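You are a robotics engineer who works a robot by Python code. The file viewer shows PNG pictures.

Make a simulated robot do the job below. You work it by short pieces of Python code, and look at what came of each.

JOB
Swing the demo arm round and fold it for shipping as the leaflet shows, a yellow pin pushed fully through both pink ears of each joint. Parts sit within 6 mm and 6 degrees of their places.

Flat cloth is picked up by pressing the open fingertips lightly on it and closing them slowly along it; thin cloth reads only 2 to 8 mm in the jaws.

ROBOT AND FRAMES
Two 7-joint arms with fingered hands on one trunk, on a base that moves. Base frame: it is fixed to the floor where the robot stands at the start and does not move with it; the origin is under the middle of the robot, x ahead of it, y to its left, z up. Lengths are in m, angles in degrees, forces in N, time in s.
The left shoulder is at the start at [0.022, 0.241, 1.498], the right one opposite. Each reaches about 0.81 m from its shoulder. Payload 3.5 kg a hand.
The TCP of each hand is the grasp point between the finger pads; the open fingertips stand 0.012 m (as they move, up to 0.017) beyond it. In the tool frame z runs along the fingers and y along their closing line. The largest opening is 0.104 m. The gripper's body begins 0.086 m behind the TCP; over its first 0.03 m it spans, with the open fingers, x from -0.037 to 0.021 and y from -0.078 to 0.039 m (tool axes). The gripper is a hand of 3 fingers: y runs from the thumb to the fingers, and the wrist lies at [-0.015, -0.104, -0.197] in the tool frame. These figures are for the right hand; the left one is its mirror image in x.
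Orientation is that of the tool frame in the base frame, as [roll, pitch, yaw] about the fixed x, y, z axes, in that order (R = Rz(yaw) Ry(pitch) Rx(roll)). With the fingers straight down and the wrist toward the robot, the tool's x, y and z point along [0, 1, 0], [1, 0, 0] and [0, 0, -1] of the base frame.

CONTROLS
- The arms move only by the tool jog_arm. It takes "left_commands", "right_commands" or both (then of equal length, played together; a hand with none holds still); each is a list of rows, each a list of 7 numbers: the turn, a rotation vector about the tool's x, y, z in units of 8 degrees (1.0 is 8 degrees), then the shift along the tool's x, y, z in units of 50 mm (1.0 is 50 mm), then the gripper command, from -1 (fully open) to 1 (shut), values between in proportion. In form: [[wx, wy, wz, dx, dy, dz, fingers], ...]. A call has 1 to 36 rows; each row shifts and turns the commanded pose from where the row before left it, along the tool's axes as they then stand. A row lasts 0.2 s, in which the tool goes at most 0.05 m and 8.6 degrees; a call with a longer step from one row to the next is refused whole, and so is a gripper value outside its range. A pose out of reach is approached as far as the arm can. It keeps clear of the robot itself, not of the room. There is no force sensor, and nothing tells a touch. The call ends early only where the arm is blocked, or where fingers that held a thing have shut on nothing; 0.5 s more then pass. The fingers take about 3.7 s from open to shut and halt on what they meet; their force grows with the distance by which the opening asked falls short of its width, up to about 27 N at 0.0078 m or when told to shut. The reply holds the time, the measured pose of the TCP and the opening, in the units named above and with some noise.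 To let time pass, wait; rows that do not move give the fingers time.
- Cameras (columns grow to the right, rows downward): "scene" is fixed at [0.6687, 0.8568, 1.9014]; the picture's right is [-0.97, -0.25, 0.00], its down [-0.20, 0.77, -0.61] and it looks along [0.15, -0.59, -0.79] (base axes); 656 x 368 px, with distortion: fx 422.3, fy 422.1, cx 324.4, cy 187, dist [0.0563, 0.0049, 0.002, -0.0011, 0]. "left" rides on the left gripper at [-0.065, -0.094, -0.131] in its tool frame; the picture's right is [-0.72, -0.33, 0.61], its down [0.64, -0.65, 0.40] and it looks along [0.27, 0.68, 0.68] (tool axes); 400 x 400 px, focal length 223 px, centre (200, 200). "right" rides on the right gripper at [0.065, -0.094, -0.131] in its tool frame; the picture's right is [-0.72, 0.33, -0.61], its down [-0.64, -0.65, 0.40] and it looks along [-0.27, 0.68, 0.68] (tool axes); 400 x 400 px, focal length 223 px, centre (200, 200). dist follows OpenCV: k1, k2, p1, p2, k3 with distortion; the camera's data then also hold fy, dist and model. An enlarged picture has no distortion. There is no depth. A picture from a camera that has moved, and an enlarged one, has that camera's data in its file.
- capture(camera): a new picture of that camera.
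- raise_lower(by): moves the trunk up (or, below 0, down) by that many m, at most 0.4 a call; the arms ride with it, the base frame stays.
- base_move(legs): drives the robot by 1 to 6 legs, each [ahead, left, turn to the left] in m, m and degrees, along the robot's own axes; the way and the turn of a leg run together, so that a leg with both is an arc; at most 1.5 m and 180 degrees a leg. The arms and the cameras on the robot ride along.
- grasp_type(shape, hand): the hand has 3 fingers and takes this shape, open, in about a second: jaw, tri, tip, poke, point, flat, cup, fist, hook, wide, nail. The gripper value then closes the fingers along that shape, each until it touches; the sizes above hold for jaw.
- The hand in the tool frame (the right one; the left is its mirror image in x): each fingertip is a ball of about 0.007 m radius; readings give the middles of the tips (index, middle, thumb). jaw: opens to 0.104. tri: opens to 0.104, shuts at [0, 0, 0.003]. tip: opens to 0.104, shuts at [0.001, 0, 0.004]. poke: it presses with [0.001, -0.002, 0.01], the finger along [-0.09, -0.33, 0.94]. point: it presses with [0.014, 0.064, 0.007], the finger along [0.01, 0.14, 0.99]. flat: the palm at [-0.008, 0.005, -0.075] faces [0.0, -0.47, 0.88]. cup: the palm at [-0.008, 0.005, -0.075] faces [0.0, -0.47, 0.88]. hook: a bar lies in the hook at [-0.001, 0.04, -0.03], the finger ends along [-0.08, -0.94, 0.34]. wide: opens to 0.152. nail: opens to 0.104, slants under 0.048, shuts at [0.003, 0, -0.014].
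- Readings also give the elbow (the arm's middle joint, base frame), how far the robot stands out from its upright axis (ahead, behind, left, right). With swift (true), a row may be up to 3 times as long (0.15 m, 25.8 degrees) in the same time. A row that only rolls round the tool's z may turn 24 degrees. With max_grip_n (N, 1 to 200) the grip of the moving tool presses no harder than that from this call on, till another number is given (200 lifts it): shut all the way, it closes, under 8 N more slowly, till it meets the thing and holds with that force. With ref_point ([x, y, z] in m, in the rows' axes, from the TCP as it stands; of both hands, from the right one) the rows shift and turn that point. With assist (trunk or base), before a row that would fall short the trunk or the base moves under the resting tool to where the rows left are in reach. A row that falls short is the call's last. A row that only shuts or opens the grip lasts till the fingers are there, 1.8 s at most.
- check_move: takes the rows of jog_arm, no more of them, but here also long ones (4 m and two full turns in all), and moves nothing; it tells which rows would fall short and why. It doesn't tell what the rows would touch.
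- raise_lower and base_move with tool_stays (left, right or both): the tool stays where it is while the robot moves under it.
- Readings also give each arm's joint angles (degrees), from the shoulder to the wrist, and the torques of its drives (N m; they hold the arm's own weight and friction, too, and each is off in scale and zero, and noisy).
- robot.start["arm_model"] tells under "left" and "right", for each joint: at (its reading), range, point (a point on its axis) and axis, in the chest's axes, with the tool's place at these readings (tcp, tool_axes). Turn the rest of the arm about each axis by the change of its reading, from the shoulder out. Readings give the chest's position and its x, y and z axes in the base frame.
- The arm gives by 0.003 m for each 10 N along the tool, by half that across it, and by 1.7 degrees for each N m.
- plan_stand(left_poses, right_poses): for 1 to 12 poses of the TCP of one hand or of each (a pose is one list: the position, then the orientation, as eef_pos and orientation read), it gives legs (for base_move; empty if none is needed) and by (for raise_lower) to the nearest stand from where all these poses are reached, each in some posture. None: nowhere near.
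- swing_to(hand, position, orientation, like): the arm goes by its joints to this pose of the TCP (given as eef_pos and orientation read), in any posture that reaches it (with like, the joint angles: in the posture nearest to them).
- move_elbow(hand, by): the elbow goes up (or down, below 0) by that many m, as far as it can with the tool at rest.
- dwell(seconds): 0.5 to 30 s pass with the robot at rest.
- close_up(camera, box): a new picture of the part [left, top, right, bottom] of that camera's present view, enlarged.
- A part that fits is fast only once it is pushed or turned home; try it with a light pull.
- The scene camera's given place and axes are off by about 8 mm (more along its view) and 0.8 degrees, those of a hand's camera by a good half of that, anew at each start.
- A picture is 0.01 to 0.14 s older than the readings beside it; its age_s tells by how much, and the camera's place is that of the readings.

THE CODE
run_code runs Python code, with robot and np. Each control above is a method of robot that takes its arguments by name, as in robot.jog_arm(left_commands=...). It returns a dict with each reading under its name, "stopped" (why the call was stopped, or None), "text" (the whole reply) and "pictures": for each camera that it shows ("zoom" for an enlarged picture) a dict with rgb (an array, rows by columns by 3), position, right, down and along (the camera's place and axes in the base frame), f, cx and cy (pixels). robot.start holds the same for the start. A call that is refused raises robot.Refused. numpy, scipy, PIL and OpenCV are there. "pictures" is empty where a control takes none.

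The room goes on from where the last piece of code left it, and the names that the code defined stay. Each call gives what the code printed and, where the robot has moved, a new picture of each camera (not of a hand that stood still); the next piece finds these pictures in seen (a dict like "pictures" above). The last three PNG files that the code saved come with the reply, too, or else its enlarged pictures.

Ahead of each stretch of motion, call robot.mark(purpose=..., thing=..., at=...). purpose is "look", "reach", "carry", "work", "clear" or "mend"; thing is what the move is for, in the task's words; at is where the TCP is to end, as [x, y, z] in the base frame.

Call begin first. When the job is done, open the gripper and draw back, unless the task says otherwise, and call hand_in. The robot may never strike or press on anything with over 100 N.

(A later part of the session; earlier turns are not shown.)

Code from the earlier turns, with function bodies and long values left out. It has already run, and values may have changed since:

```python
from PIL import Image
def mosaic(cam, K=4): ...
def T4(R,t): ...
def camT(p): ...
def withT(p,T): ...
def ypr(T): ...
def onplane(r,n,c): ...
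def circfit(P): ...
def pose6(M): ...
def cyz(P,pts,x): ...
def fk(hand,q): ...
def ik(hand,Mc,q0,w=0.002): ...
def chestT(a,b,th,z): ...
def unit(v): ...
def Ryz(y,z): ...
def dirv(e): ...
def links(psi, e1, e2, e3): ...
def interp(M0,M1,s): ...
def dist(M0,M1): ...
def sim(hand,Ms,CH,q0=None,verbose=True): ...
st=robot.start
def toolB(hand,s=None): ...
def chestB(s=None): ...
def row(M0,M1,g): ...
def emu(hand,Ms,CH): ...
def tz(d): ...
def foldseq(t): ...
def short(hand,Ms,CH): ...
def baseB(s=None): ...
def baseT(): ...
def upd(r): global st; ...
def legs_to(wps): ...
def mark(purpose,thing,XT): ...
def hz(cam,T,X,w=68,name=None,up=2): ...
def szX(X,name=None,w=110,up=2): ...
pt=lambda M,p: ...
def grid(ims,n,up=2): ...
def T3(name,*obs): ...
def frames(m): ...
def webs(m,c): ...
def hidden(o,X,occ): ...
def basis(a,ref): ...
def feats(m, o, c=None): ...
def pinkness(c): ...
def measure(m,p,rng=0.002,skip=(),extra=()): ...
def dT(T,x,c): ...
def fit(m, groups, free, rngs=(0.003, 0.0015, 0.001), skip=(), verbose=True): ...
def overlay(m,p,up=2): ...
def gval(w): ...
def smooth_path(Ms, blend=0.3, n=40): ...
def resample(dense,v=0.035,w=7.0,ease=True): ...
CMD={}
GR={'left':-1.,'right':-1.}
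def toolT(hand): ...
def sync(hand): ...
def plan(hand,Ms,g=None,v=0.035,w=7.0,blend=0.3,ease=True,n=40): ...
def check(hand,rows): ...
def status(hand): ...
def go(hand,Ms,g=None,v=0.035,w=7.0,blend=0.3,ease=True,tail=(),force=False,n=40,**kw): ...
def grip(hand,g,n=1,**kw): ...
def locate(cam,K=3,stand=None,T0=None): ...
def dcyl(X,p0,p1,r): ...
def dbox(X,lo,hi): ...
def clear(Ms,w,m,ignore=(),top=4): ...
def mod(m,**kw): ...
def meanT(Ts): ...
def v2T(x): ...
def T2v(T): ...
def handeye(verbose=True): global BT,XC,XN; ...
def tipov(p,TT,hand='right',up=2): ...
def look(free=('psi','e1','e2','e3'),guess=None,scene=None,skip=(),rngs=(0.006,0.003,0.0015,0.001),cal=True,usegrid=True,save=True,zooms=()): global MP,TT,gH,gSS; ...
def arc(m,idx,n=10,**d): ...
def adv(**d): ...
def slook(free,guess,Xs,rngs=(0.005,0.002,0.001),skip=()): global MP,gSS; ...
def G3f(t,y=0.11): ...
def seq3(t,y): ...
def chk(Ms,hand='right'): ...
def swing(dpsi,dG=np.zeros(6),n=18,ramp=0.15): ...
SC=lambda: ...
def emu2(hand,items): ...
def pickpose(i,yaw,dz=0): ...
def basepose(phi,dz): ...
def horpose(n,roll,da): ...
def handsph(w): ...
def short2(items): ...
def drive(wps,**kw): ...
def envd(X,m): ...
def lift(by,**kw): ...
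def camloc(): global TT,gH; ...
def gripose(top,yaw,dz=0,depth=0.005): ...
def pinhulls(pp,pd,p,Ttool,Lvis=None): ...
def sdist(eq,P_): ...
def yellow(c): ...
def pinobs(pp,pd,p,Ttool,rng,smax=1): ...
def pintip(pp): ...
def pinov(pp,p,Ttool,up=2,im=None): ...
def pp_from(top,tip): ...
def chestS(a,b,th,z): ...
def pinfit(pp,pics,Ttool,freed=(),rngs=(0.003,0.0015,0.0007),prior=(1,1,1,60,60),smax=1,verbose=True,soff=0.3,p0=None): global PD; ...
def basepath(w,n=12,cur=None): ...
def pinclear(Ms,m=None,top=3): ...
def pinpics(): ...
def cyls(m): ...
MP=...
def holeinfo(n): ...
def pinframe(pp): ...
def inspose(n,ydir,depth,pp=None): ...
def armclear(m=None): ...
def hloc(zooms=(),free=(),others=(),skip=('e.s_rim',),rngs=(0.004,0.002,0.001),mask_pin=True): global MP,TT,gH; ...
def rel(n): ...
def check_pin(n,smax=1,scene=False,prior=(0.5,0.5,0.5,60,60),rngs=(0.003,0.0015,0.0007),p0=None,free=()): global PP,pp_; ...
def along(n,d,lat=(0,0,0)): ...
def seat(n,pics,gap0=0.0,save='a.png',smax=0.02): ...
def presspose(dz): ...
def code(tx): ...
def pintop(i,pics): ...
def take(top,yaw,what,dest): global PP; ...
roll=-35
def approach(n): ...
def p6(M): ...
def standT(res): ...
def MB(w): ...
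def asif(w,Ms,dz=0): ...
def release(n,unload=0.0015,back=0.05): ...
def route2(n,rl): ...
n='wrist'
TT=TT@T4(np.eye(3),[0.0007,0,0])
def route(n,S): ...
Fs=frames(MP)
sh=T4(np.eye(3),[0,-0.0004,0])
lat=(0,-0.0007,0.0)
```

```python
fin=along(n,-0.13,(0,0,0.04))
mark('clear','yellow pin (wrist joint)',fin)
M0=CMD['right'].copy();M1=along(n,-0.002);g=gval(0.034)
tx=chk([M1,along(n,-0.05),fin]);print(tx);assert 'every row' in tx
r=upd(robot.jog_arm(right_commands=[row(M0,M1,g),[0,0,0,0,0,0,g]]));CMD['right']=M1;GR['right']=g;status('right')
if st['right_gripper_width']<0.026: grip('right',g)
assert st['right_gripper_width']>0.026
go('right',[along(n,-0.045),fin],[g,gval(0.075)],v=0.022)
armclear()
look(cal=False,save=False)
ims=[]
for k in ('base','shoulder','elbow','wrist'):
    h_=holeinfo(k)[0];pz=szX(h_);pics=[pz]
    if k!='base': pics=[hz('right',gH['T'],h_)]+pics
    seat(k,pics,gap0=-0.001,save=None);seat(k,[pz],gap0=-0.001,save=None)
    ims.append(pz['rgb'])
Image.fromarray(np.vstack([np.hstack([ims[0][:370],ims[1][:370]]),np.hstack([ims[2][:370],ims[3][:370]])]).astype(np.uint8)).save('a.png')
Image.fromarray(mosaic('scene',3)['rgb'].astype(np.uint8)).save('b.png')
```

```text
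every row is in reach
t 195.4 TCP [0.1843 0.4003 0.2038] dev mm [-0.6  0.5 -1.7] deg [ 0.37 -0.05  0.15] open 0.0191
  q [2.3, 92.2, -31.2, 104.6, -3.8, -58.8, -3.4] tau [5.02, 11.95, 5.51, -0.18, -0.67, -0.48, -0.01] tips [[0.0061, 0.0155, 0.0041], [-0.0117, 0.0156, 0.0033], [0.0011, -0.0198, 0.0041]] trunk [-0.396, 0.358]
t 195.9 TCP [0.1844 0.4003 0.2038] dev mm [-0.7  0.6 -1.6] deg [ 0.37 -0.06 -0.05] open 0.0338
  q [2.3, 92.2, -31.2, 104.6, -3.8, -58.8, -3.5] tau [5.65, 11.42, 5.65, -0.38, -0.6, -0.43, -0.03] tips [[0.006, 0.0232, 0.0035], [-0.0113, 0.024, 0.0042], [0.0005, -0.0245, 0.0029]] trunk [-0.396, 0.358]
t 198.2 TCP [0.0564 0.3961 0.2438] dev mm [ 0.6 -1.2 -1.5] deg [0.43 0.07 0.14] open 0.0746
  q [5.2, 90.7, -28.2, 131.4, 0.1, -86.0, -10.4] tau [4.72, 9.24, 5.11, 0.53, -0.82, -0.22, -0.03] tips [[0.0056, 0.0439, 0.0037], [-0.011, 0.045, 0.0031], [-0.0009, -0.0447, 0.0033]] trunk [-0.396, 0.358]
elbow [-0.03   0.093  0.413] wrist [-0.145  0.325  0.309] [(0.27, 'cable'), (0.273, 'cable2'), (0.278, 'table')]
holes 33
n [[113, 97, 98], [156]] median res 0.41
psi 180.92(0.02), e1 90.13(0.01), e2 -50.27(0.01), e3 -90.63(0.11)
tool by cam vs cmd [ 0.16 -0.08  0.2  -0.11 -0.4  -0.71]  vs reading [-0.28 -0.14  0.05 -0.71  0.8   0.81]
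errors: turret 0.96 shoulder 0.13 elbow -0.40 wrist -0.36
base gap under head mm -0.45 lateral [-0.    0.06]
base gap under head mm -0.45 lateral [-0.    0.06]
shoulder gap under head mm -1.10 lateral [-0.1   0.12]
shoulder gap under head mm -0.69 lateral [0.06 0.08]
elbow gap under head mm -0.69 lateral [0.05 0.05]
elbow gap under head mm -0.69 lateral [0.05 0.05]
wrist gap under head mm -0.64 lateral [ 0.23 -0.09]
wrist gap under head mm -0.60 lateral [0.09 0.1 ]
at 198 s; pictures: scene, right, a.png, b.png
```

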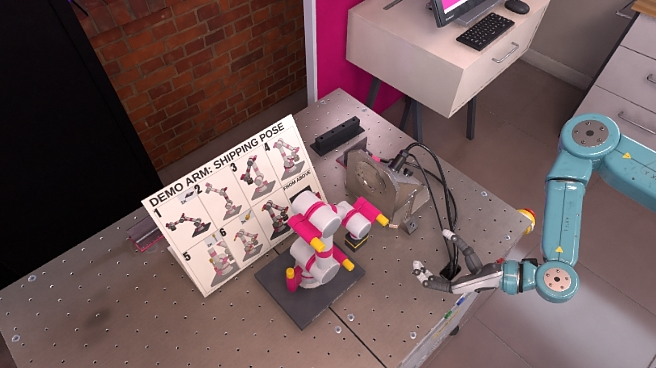

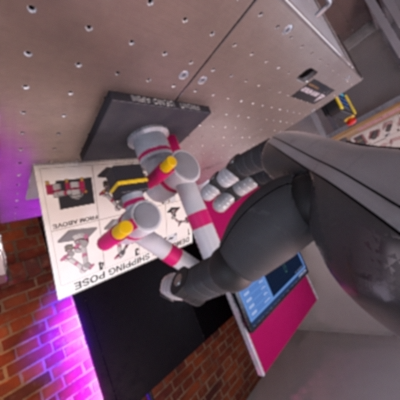

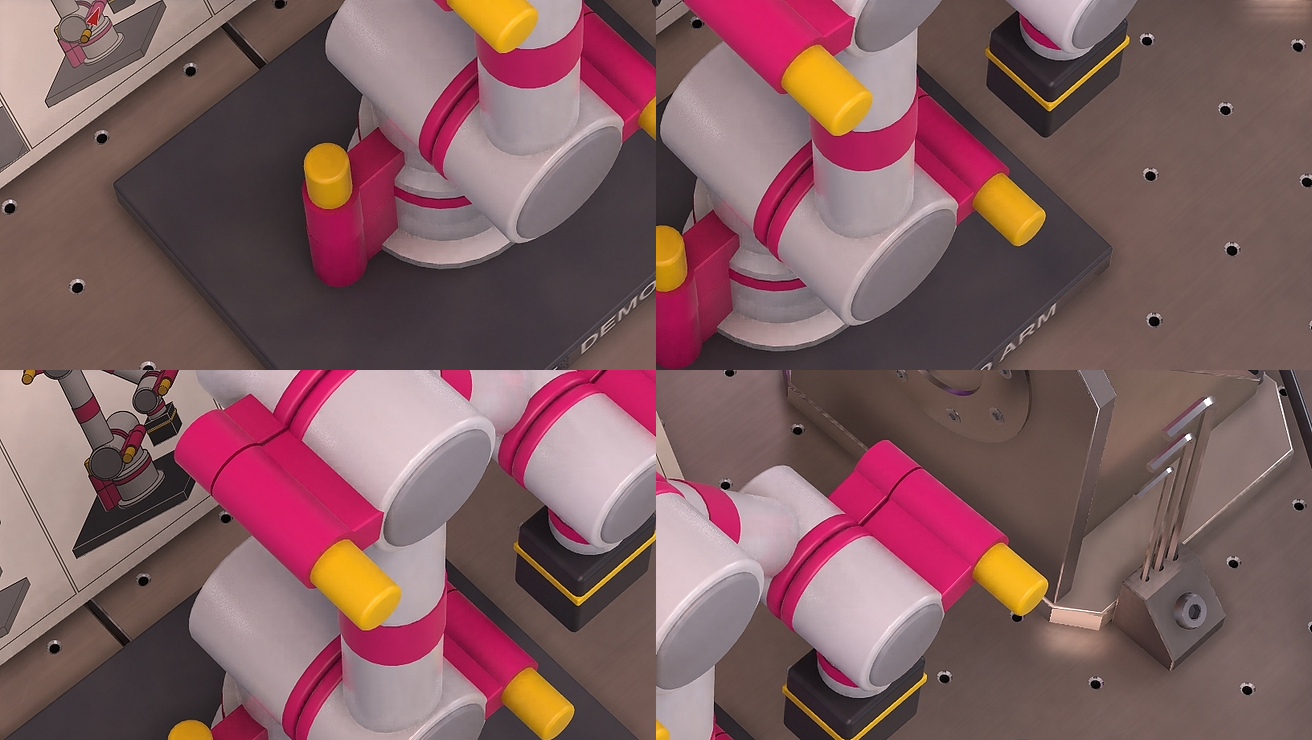

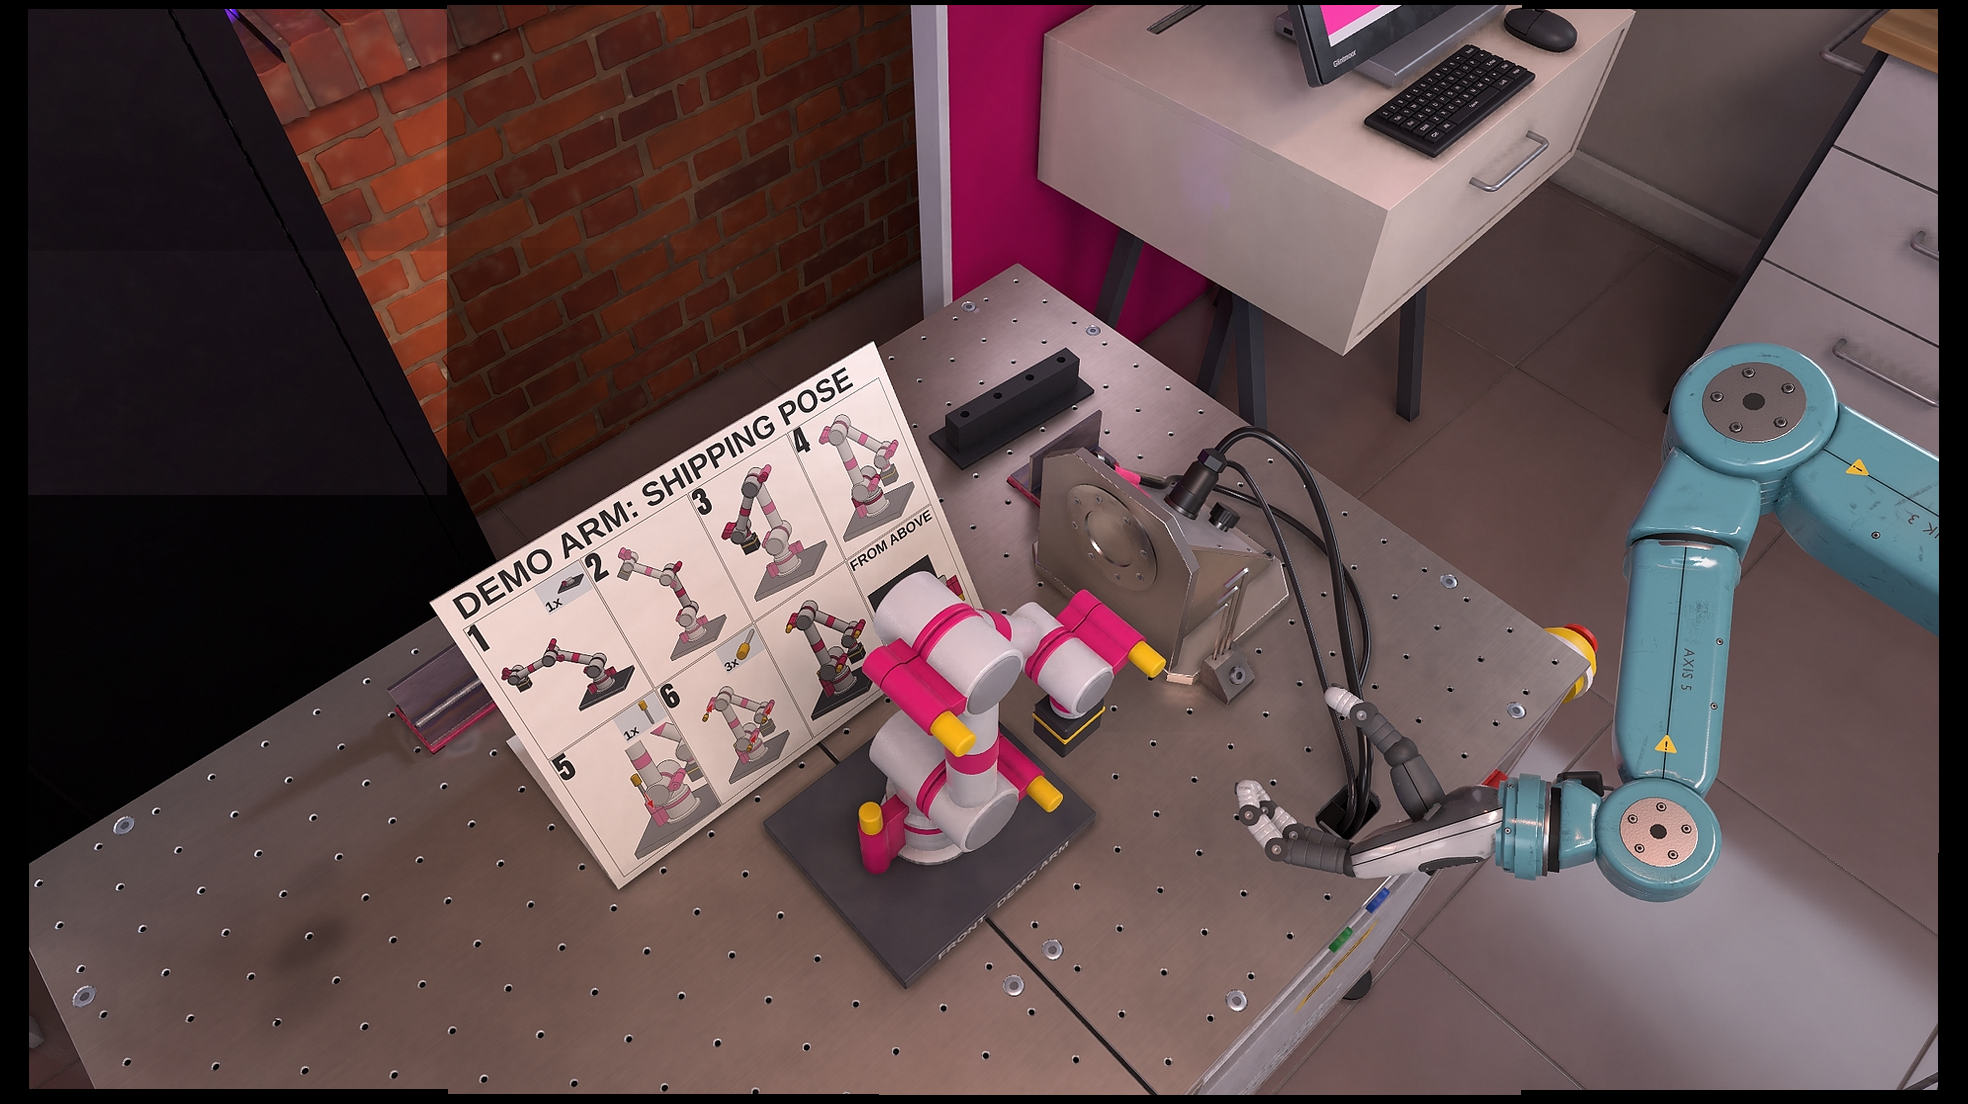

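```python
MI=mod(MP,psi=MP['psi0']+180,e1=90,e2=-50,e3=-90)
c0,c1=cyls(MI),cyls(MP)
print({k:round(float(max(np.linalg.norm(c0[k][j]-c1[k][j]) for j in (0,1))*1e3),1) for k in c0})
a=robot.start['pictures']['scene']['rgb'];b=robot.capture(camera='scene')['pictures']['scene']['rgb']
Image.fromarray(np.vstack([a,b]).astype(np.uint8)).resize((1312,1472),Image.LANCZOS).save('a.png')
```

```text
{'e0b': 0.0, 'e0t': 1.0, 'e1s': 0.9, 'e1l': 1.5, 'e2s': 0.8, 'e2l': 1.1, 'e3s': 2.8, 'e3l': 2.8, 'h1': 1.3, 'h2': 0.8, 'h3': 2.2, 'c1': 0.6, 'c2': 0.7, 'c3': 2.3, 't1': 0.9, 't2': 2.1, 'h0': 0.0, 'n0': 0.0, 'bx': 2.2}
at 198 s; pictures: a.png
```

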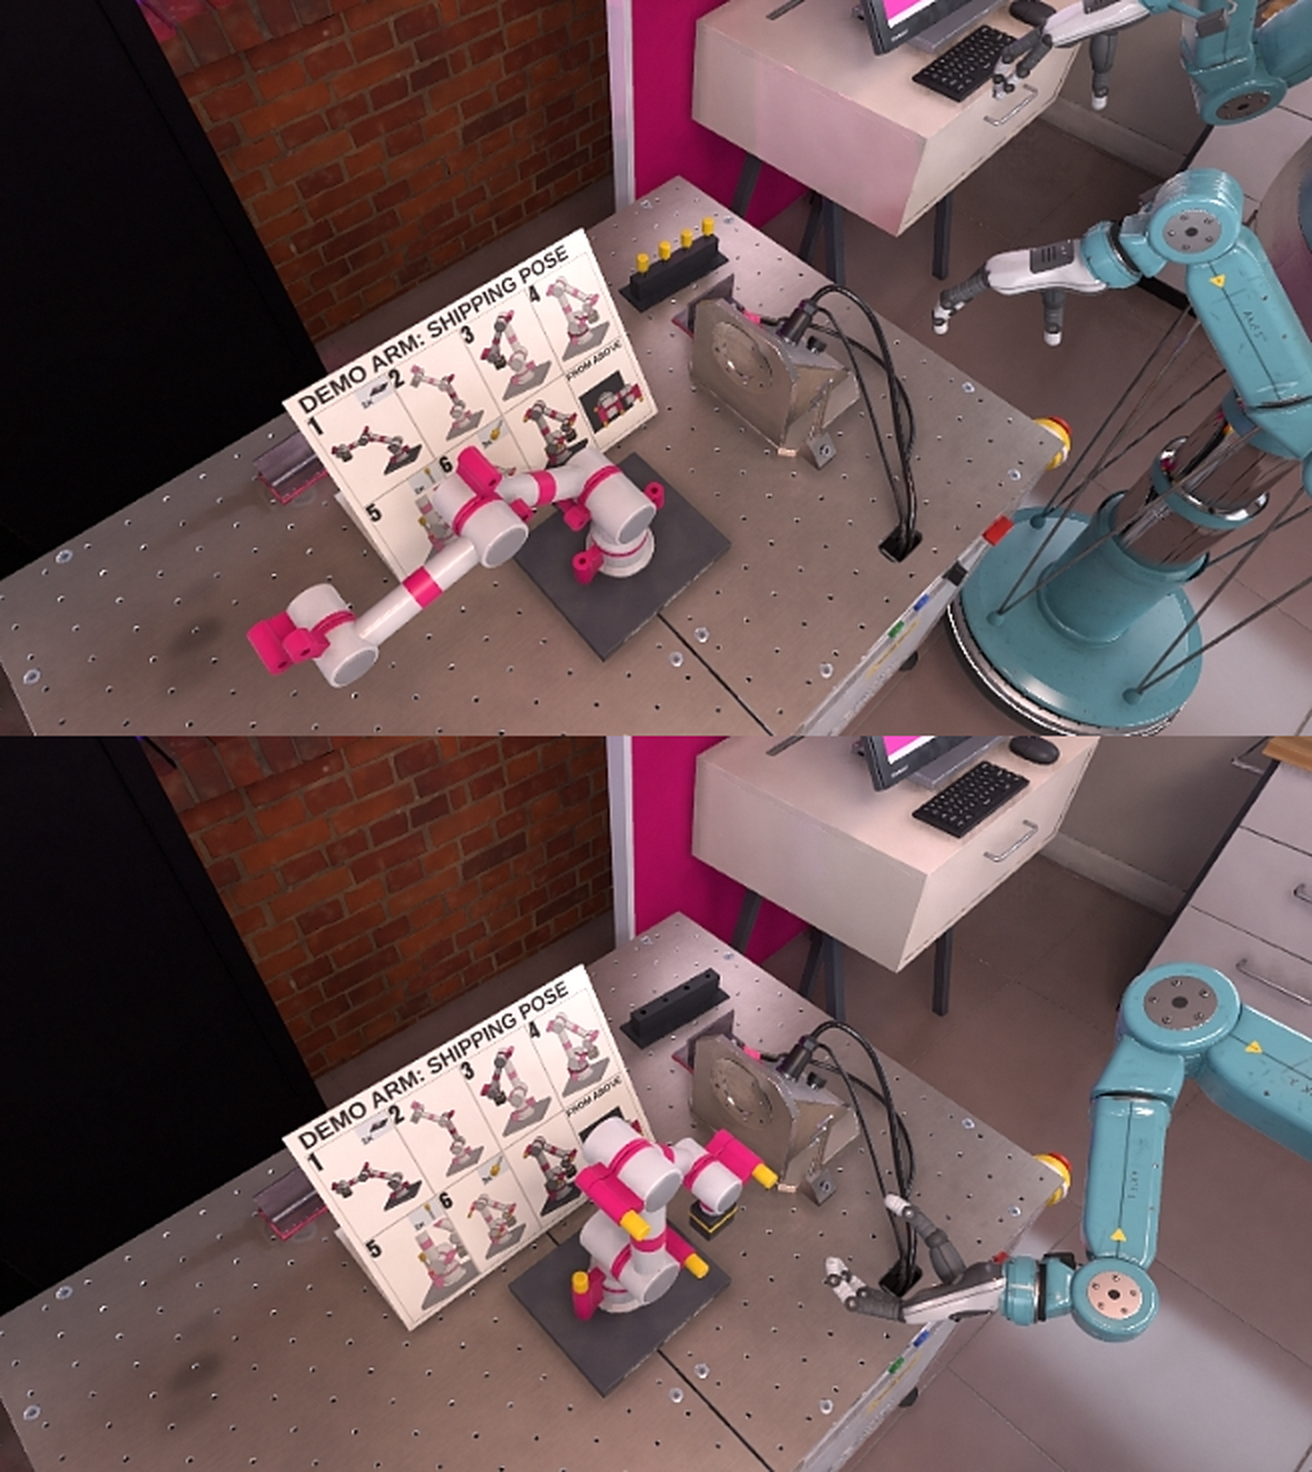

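Request:
hand_in()

```text
Handed in.
```

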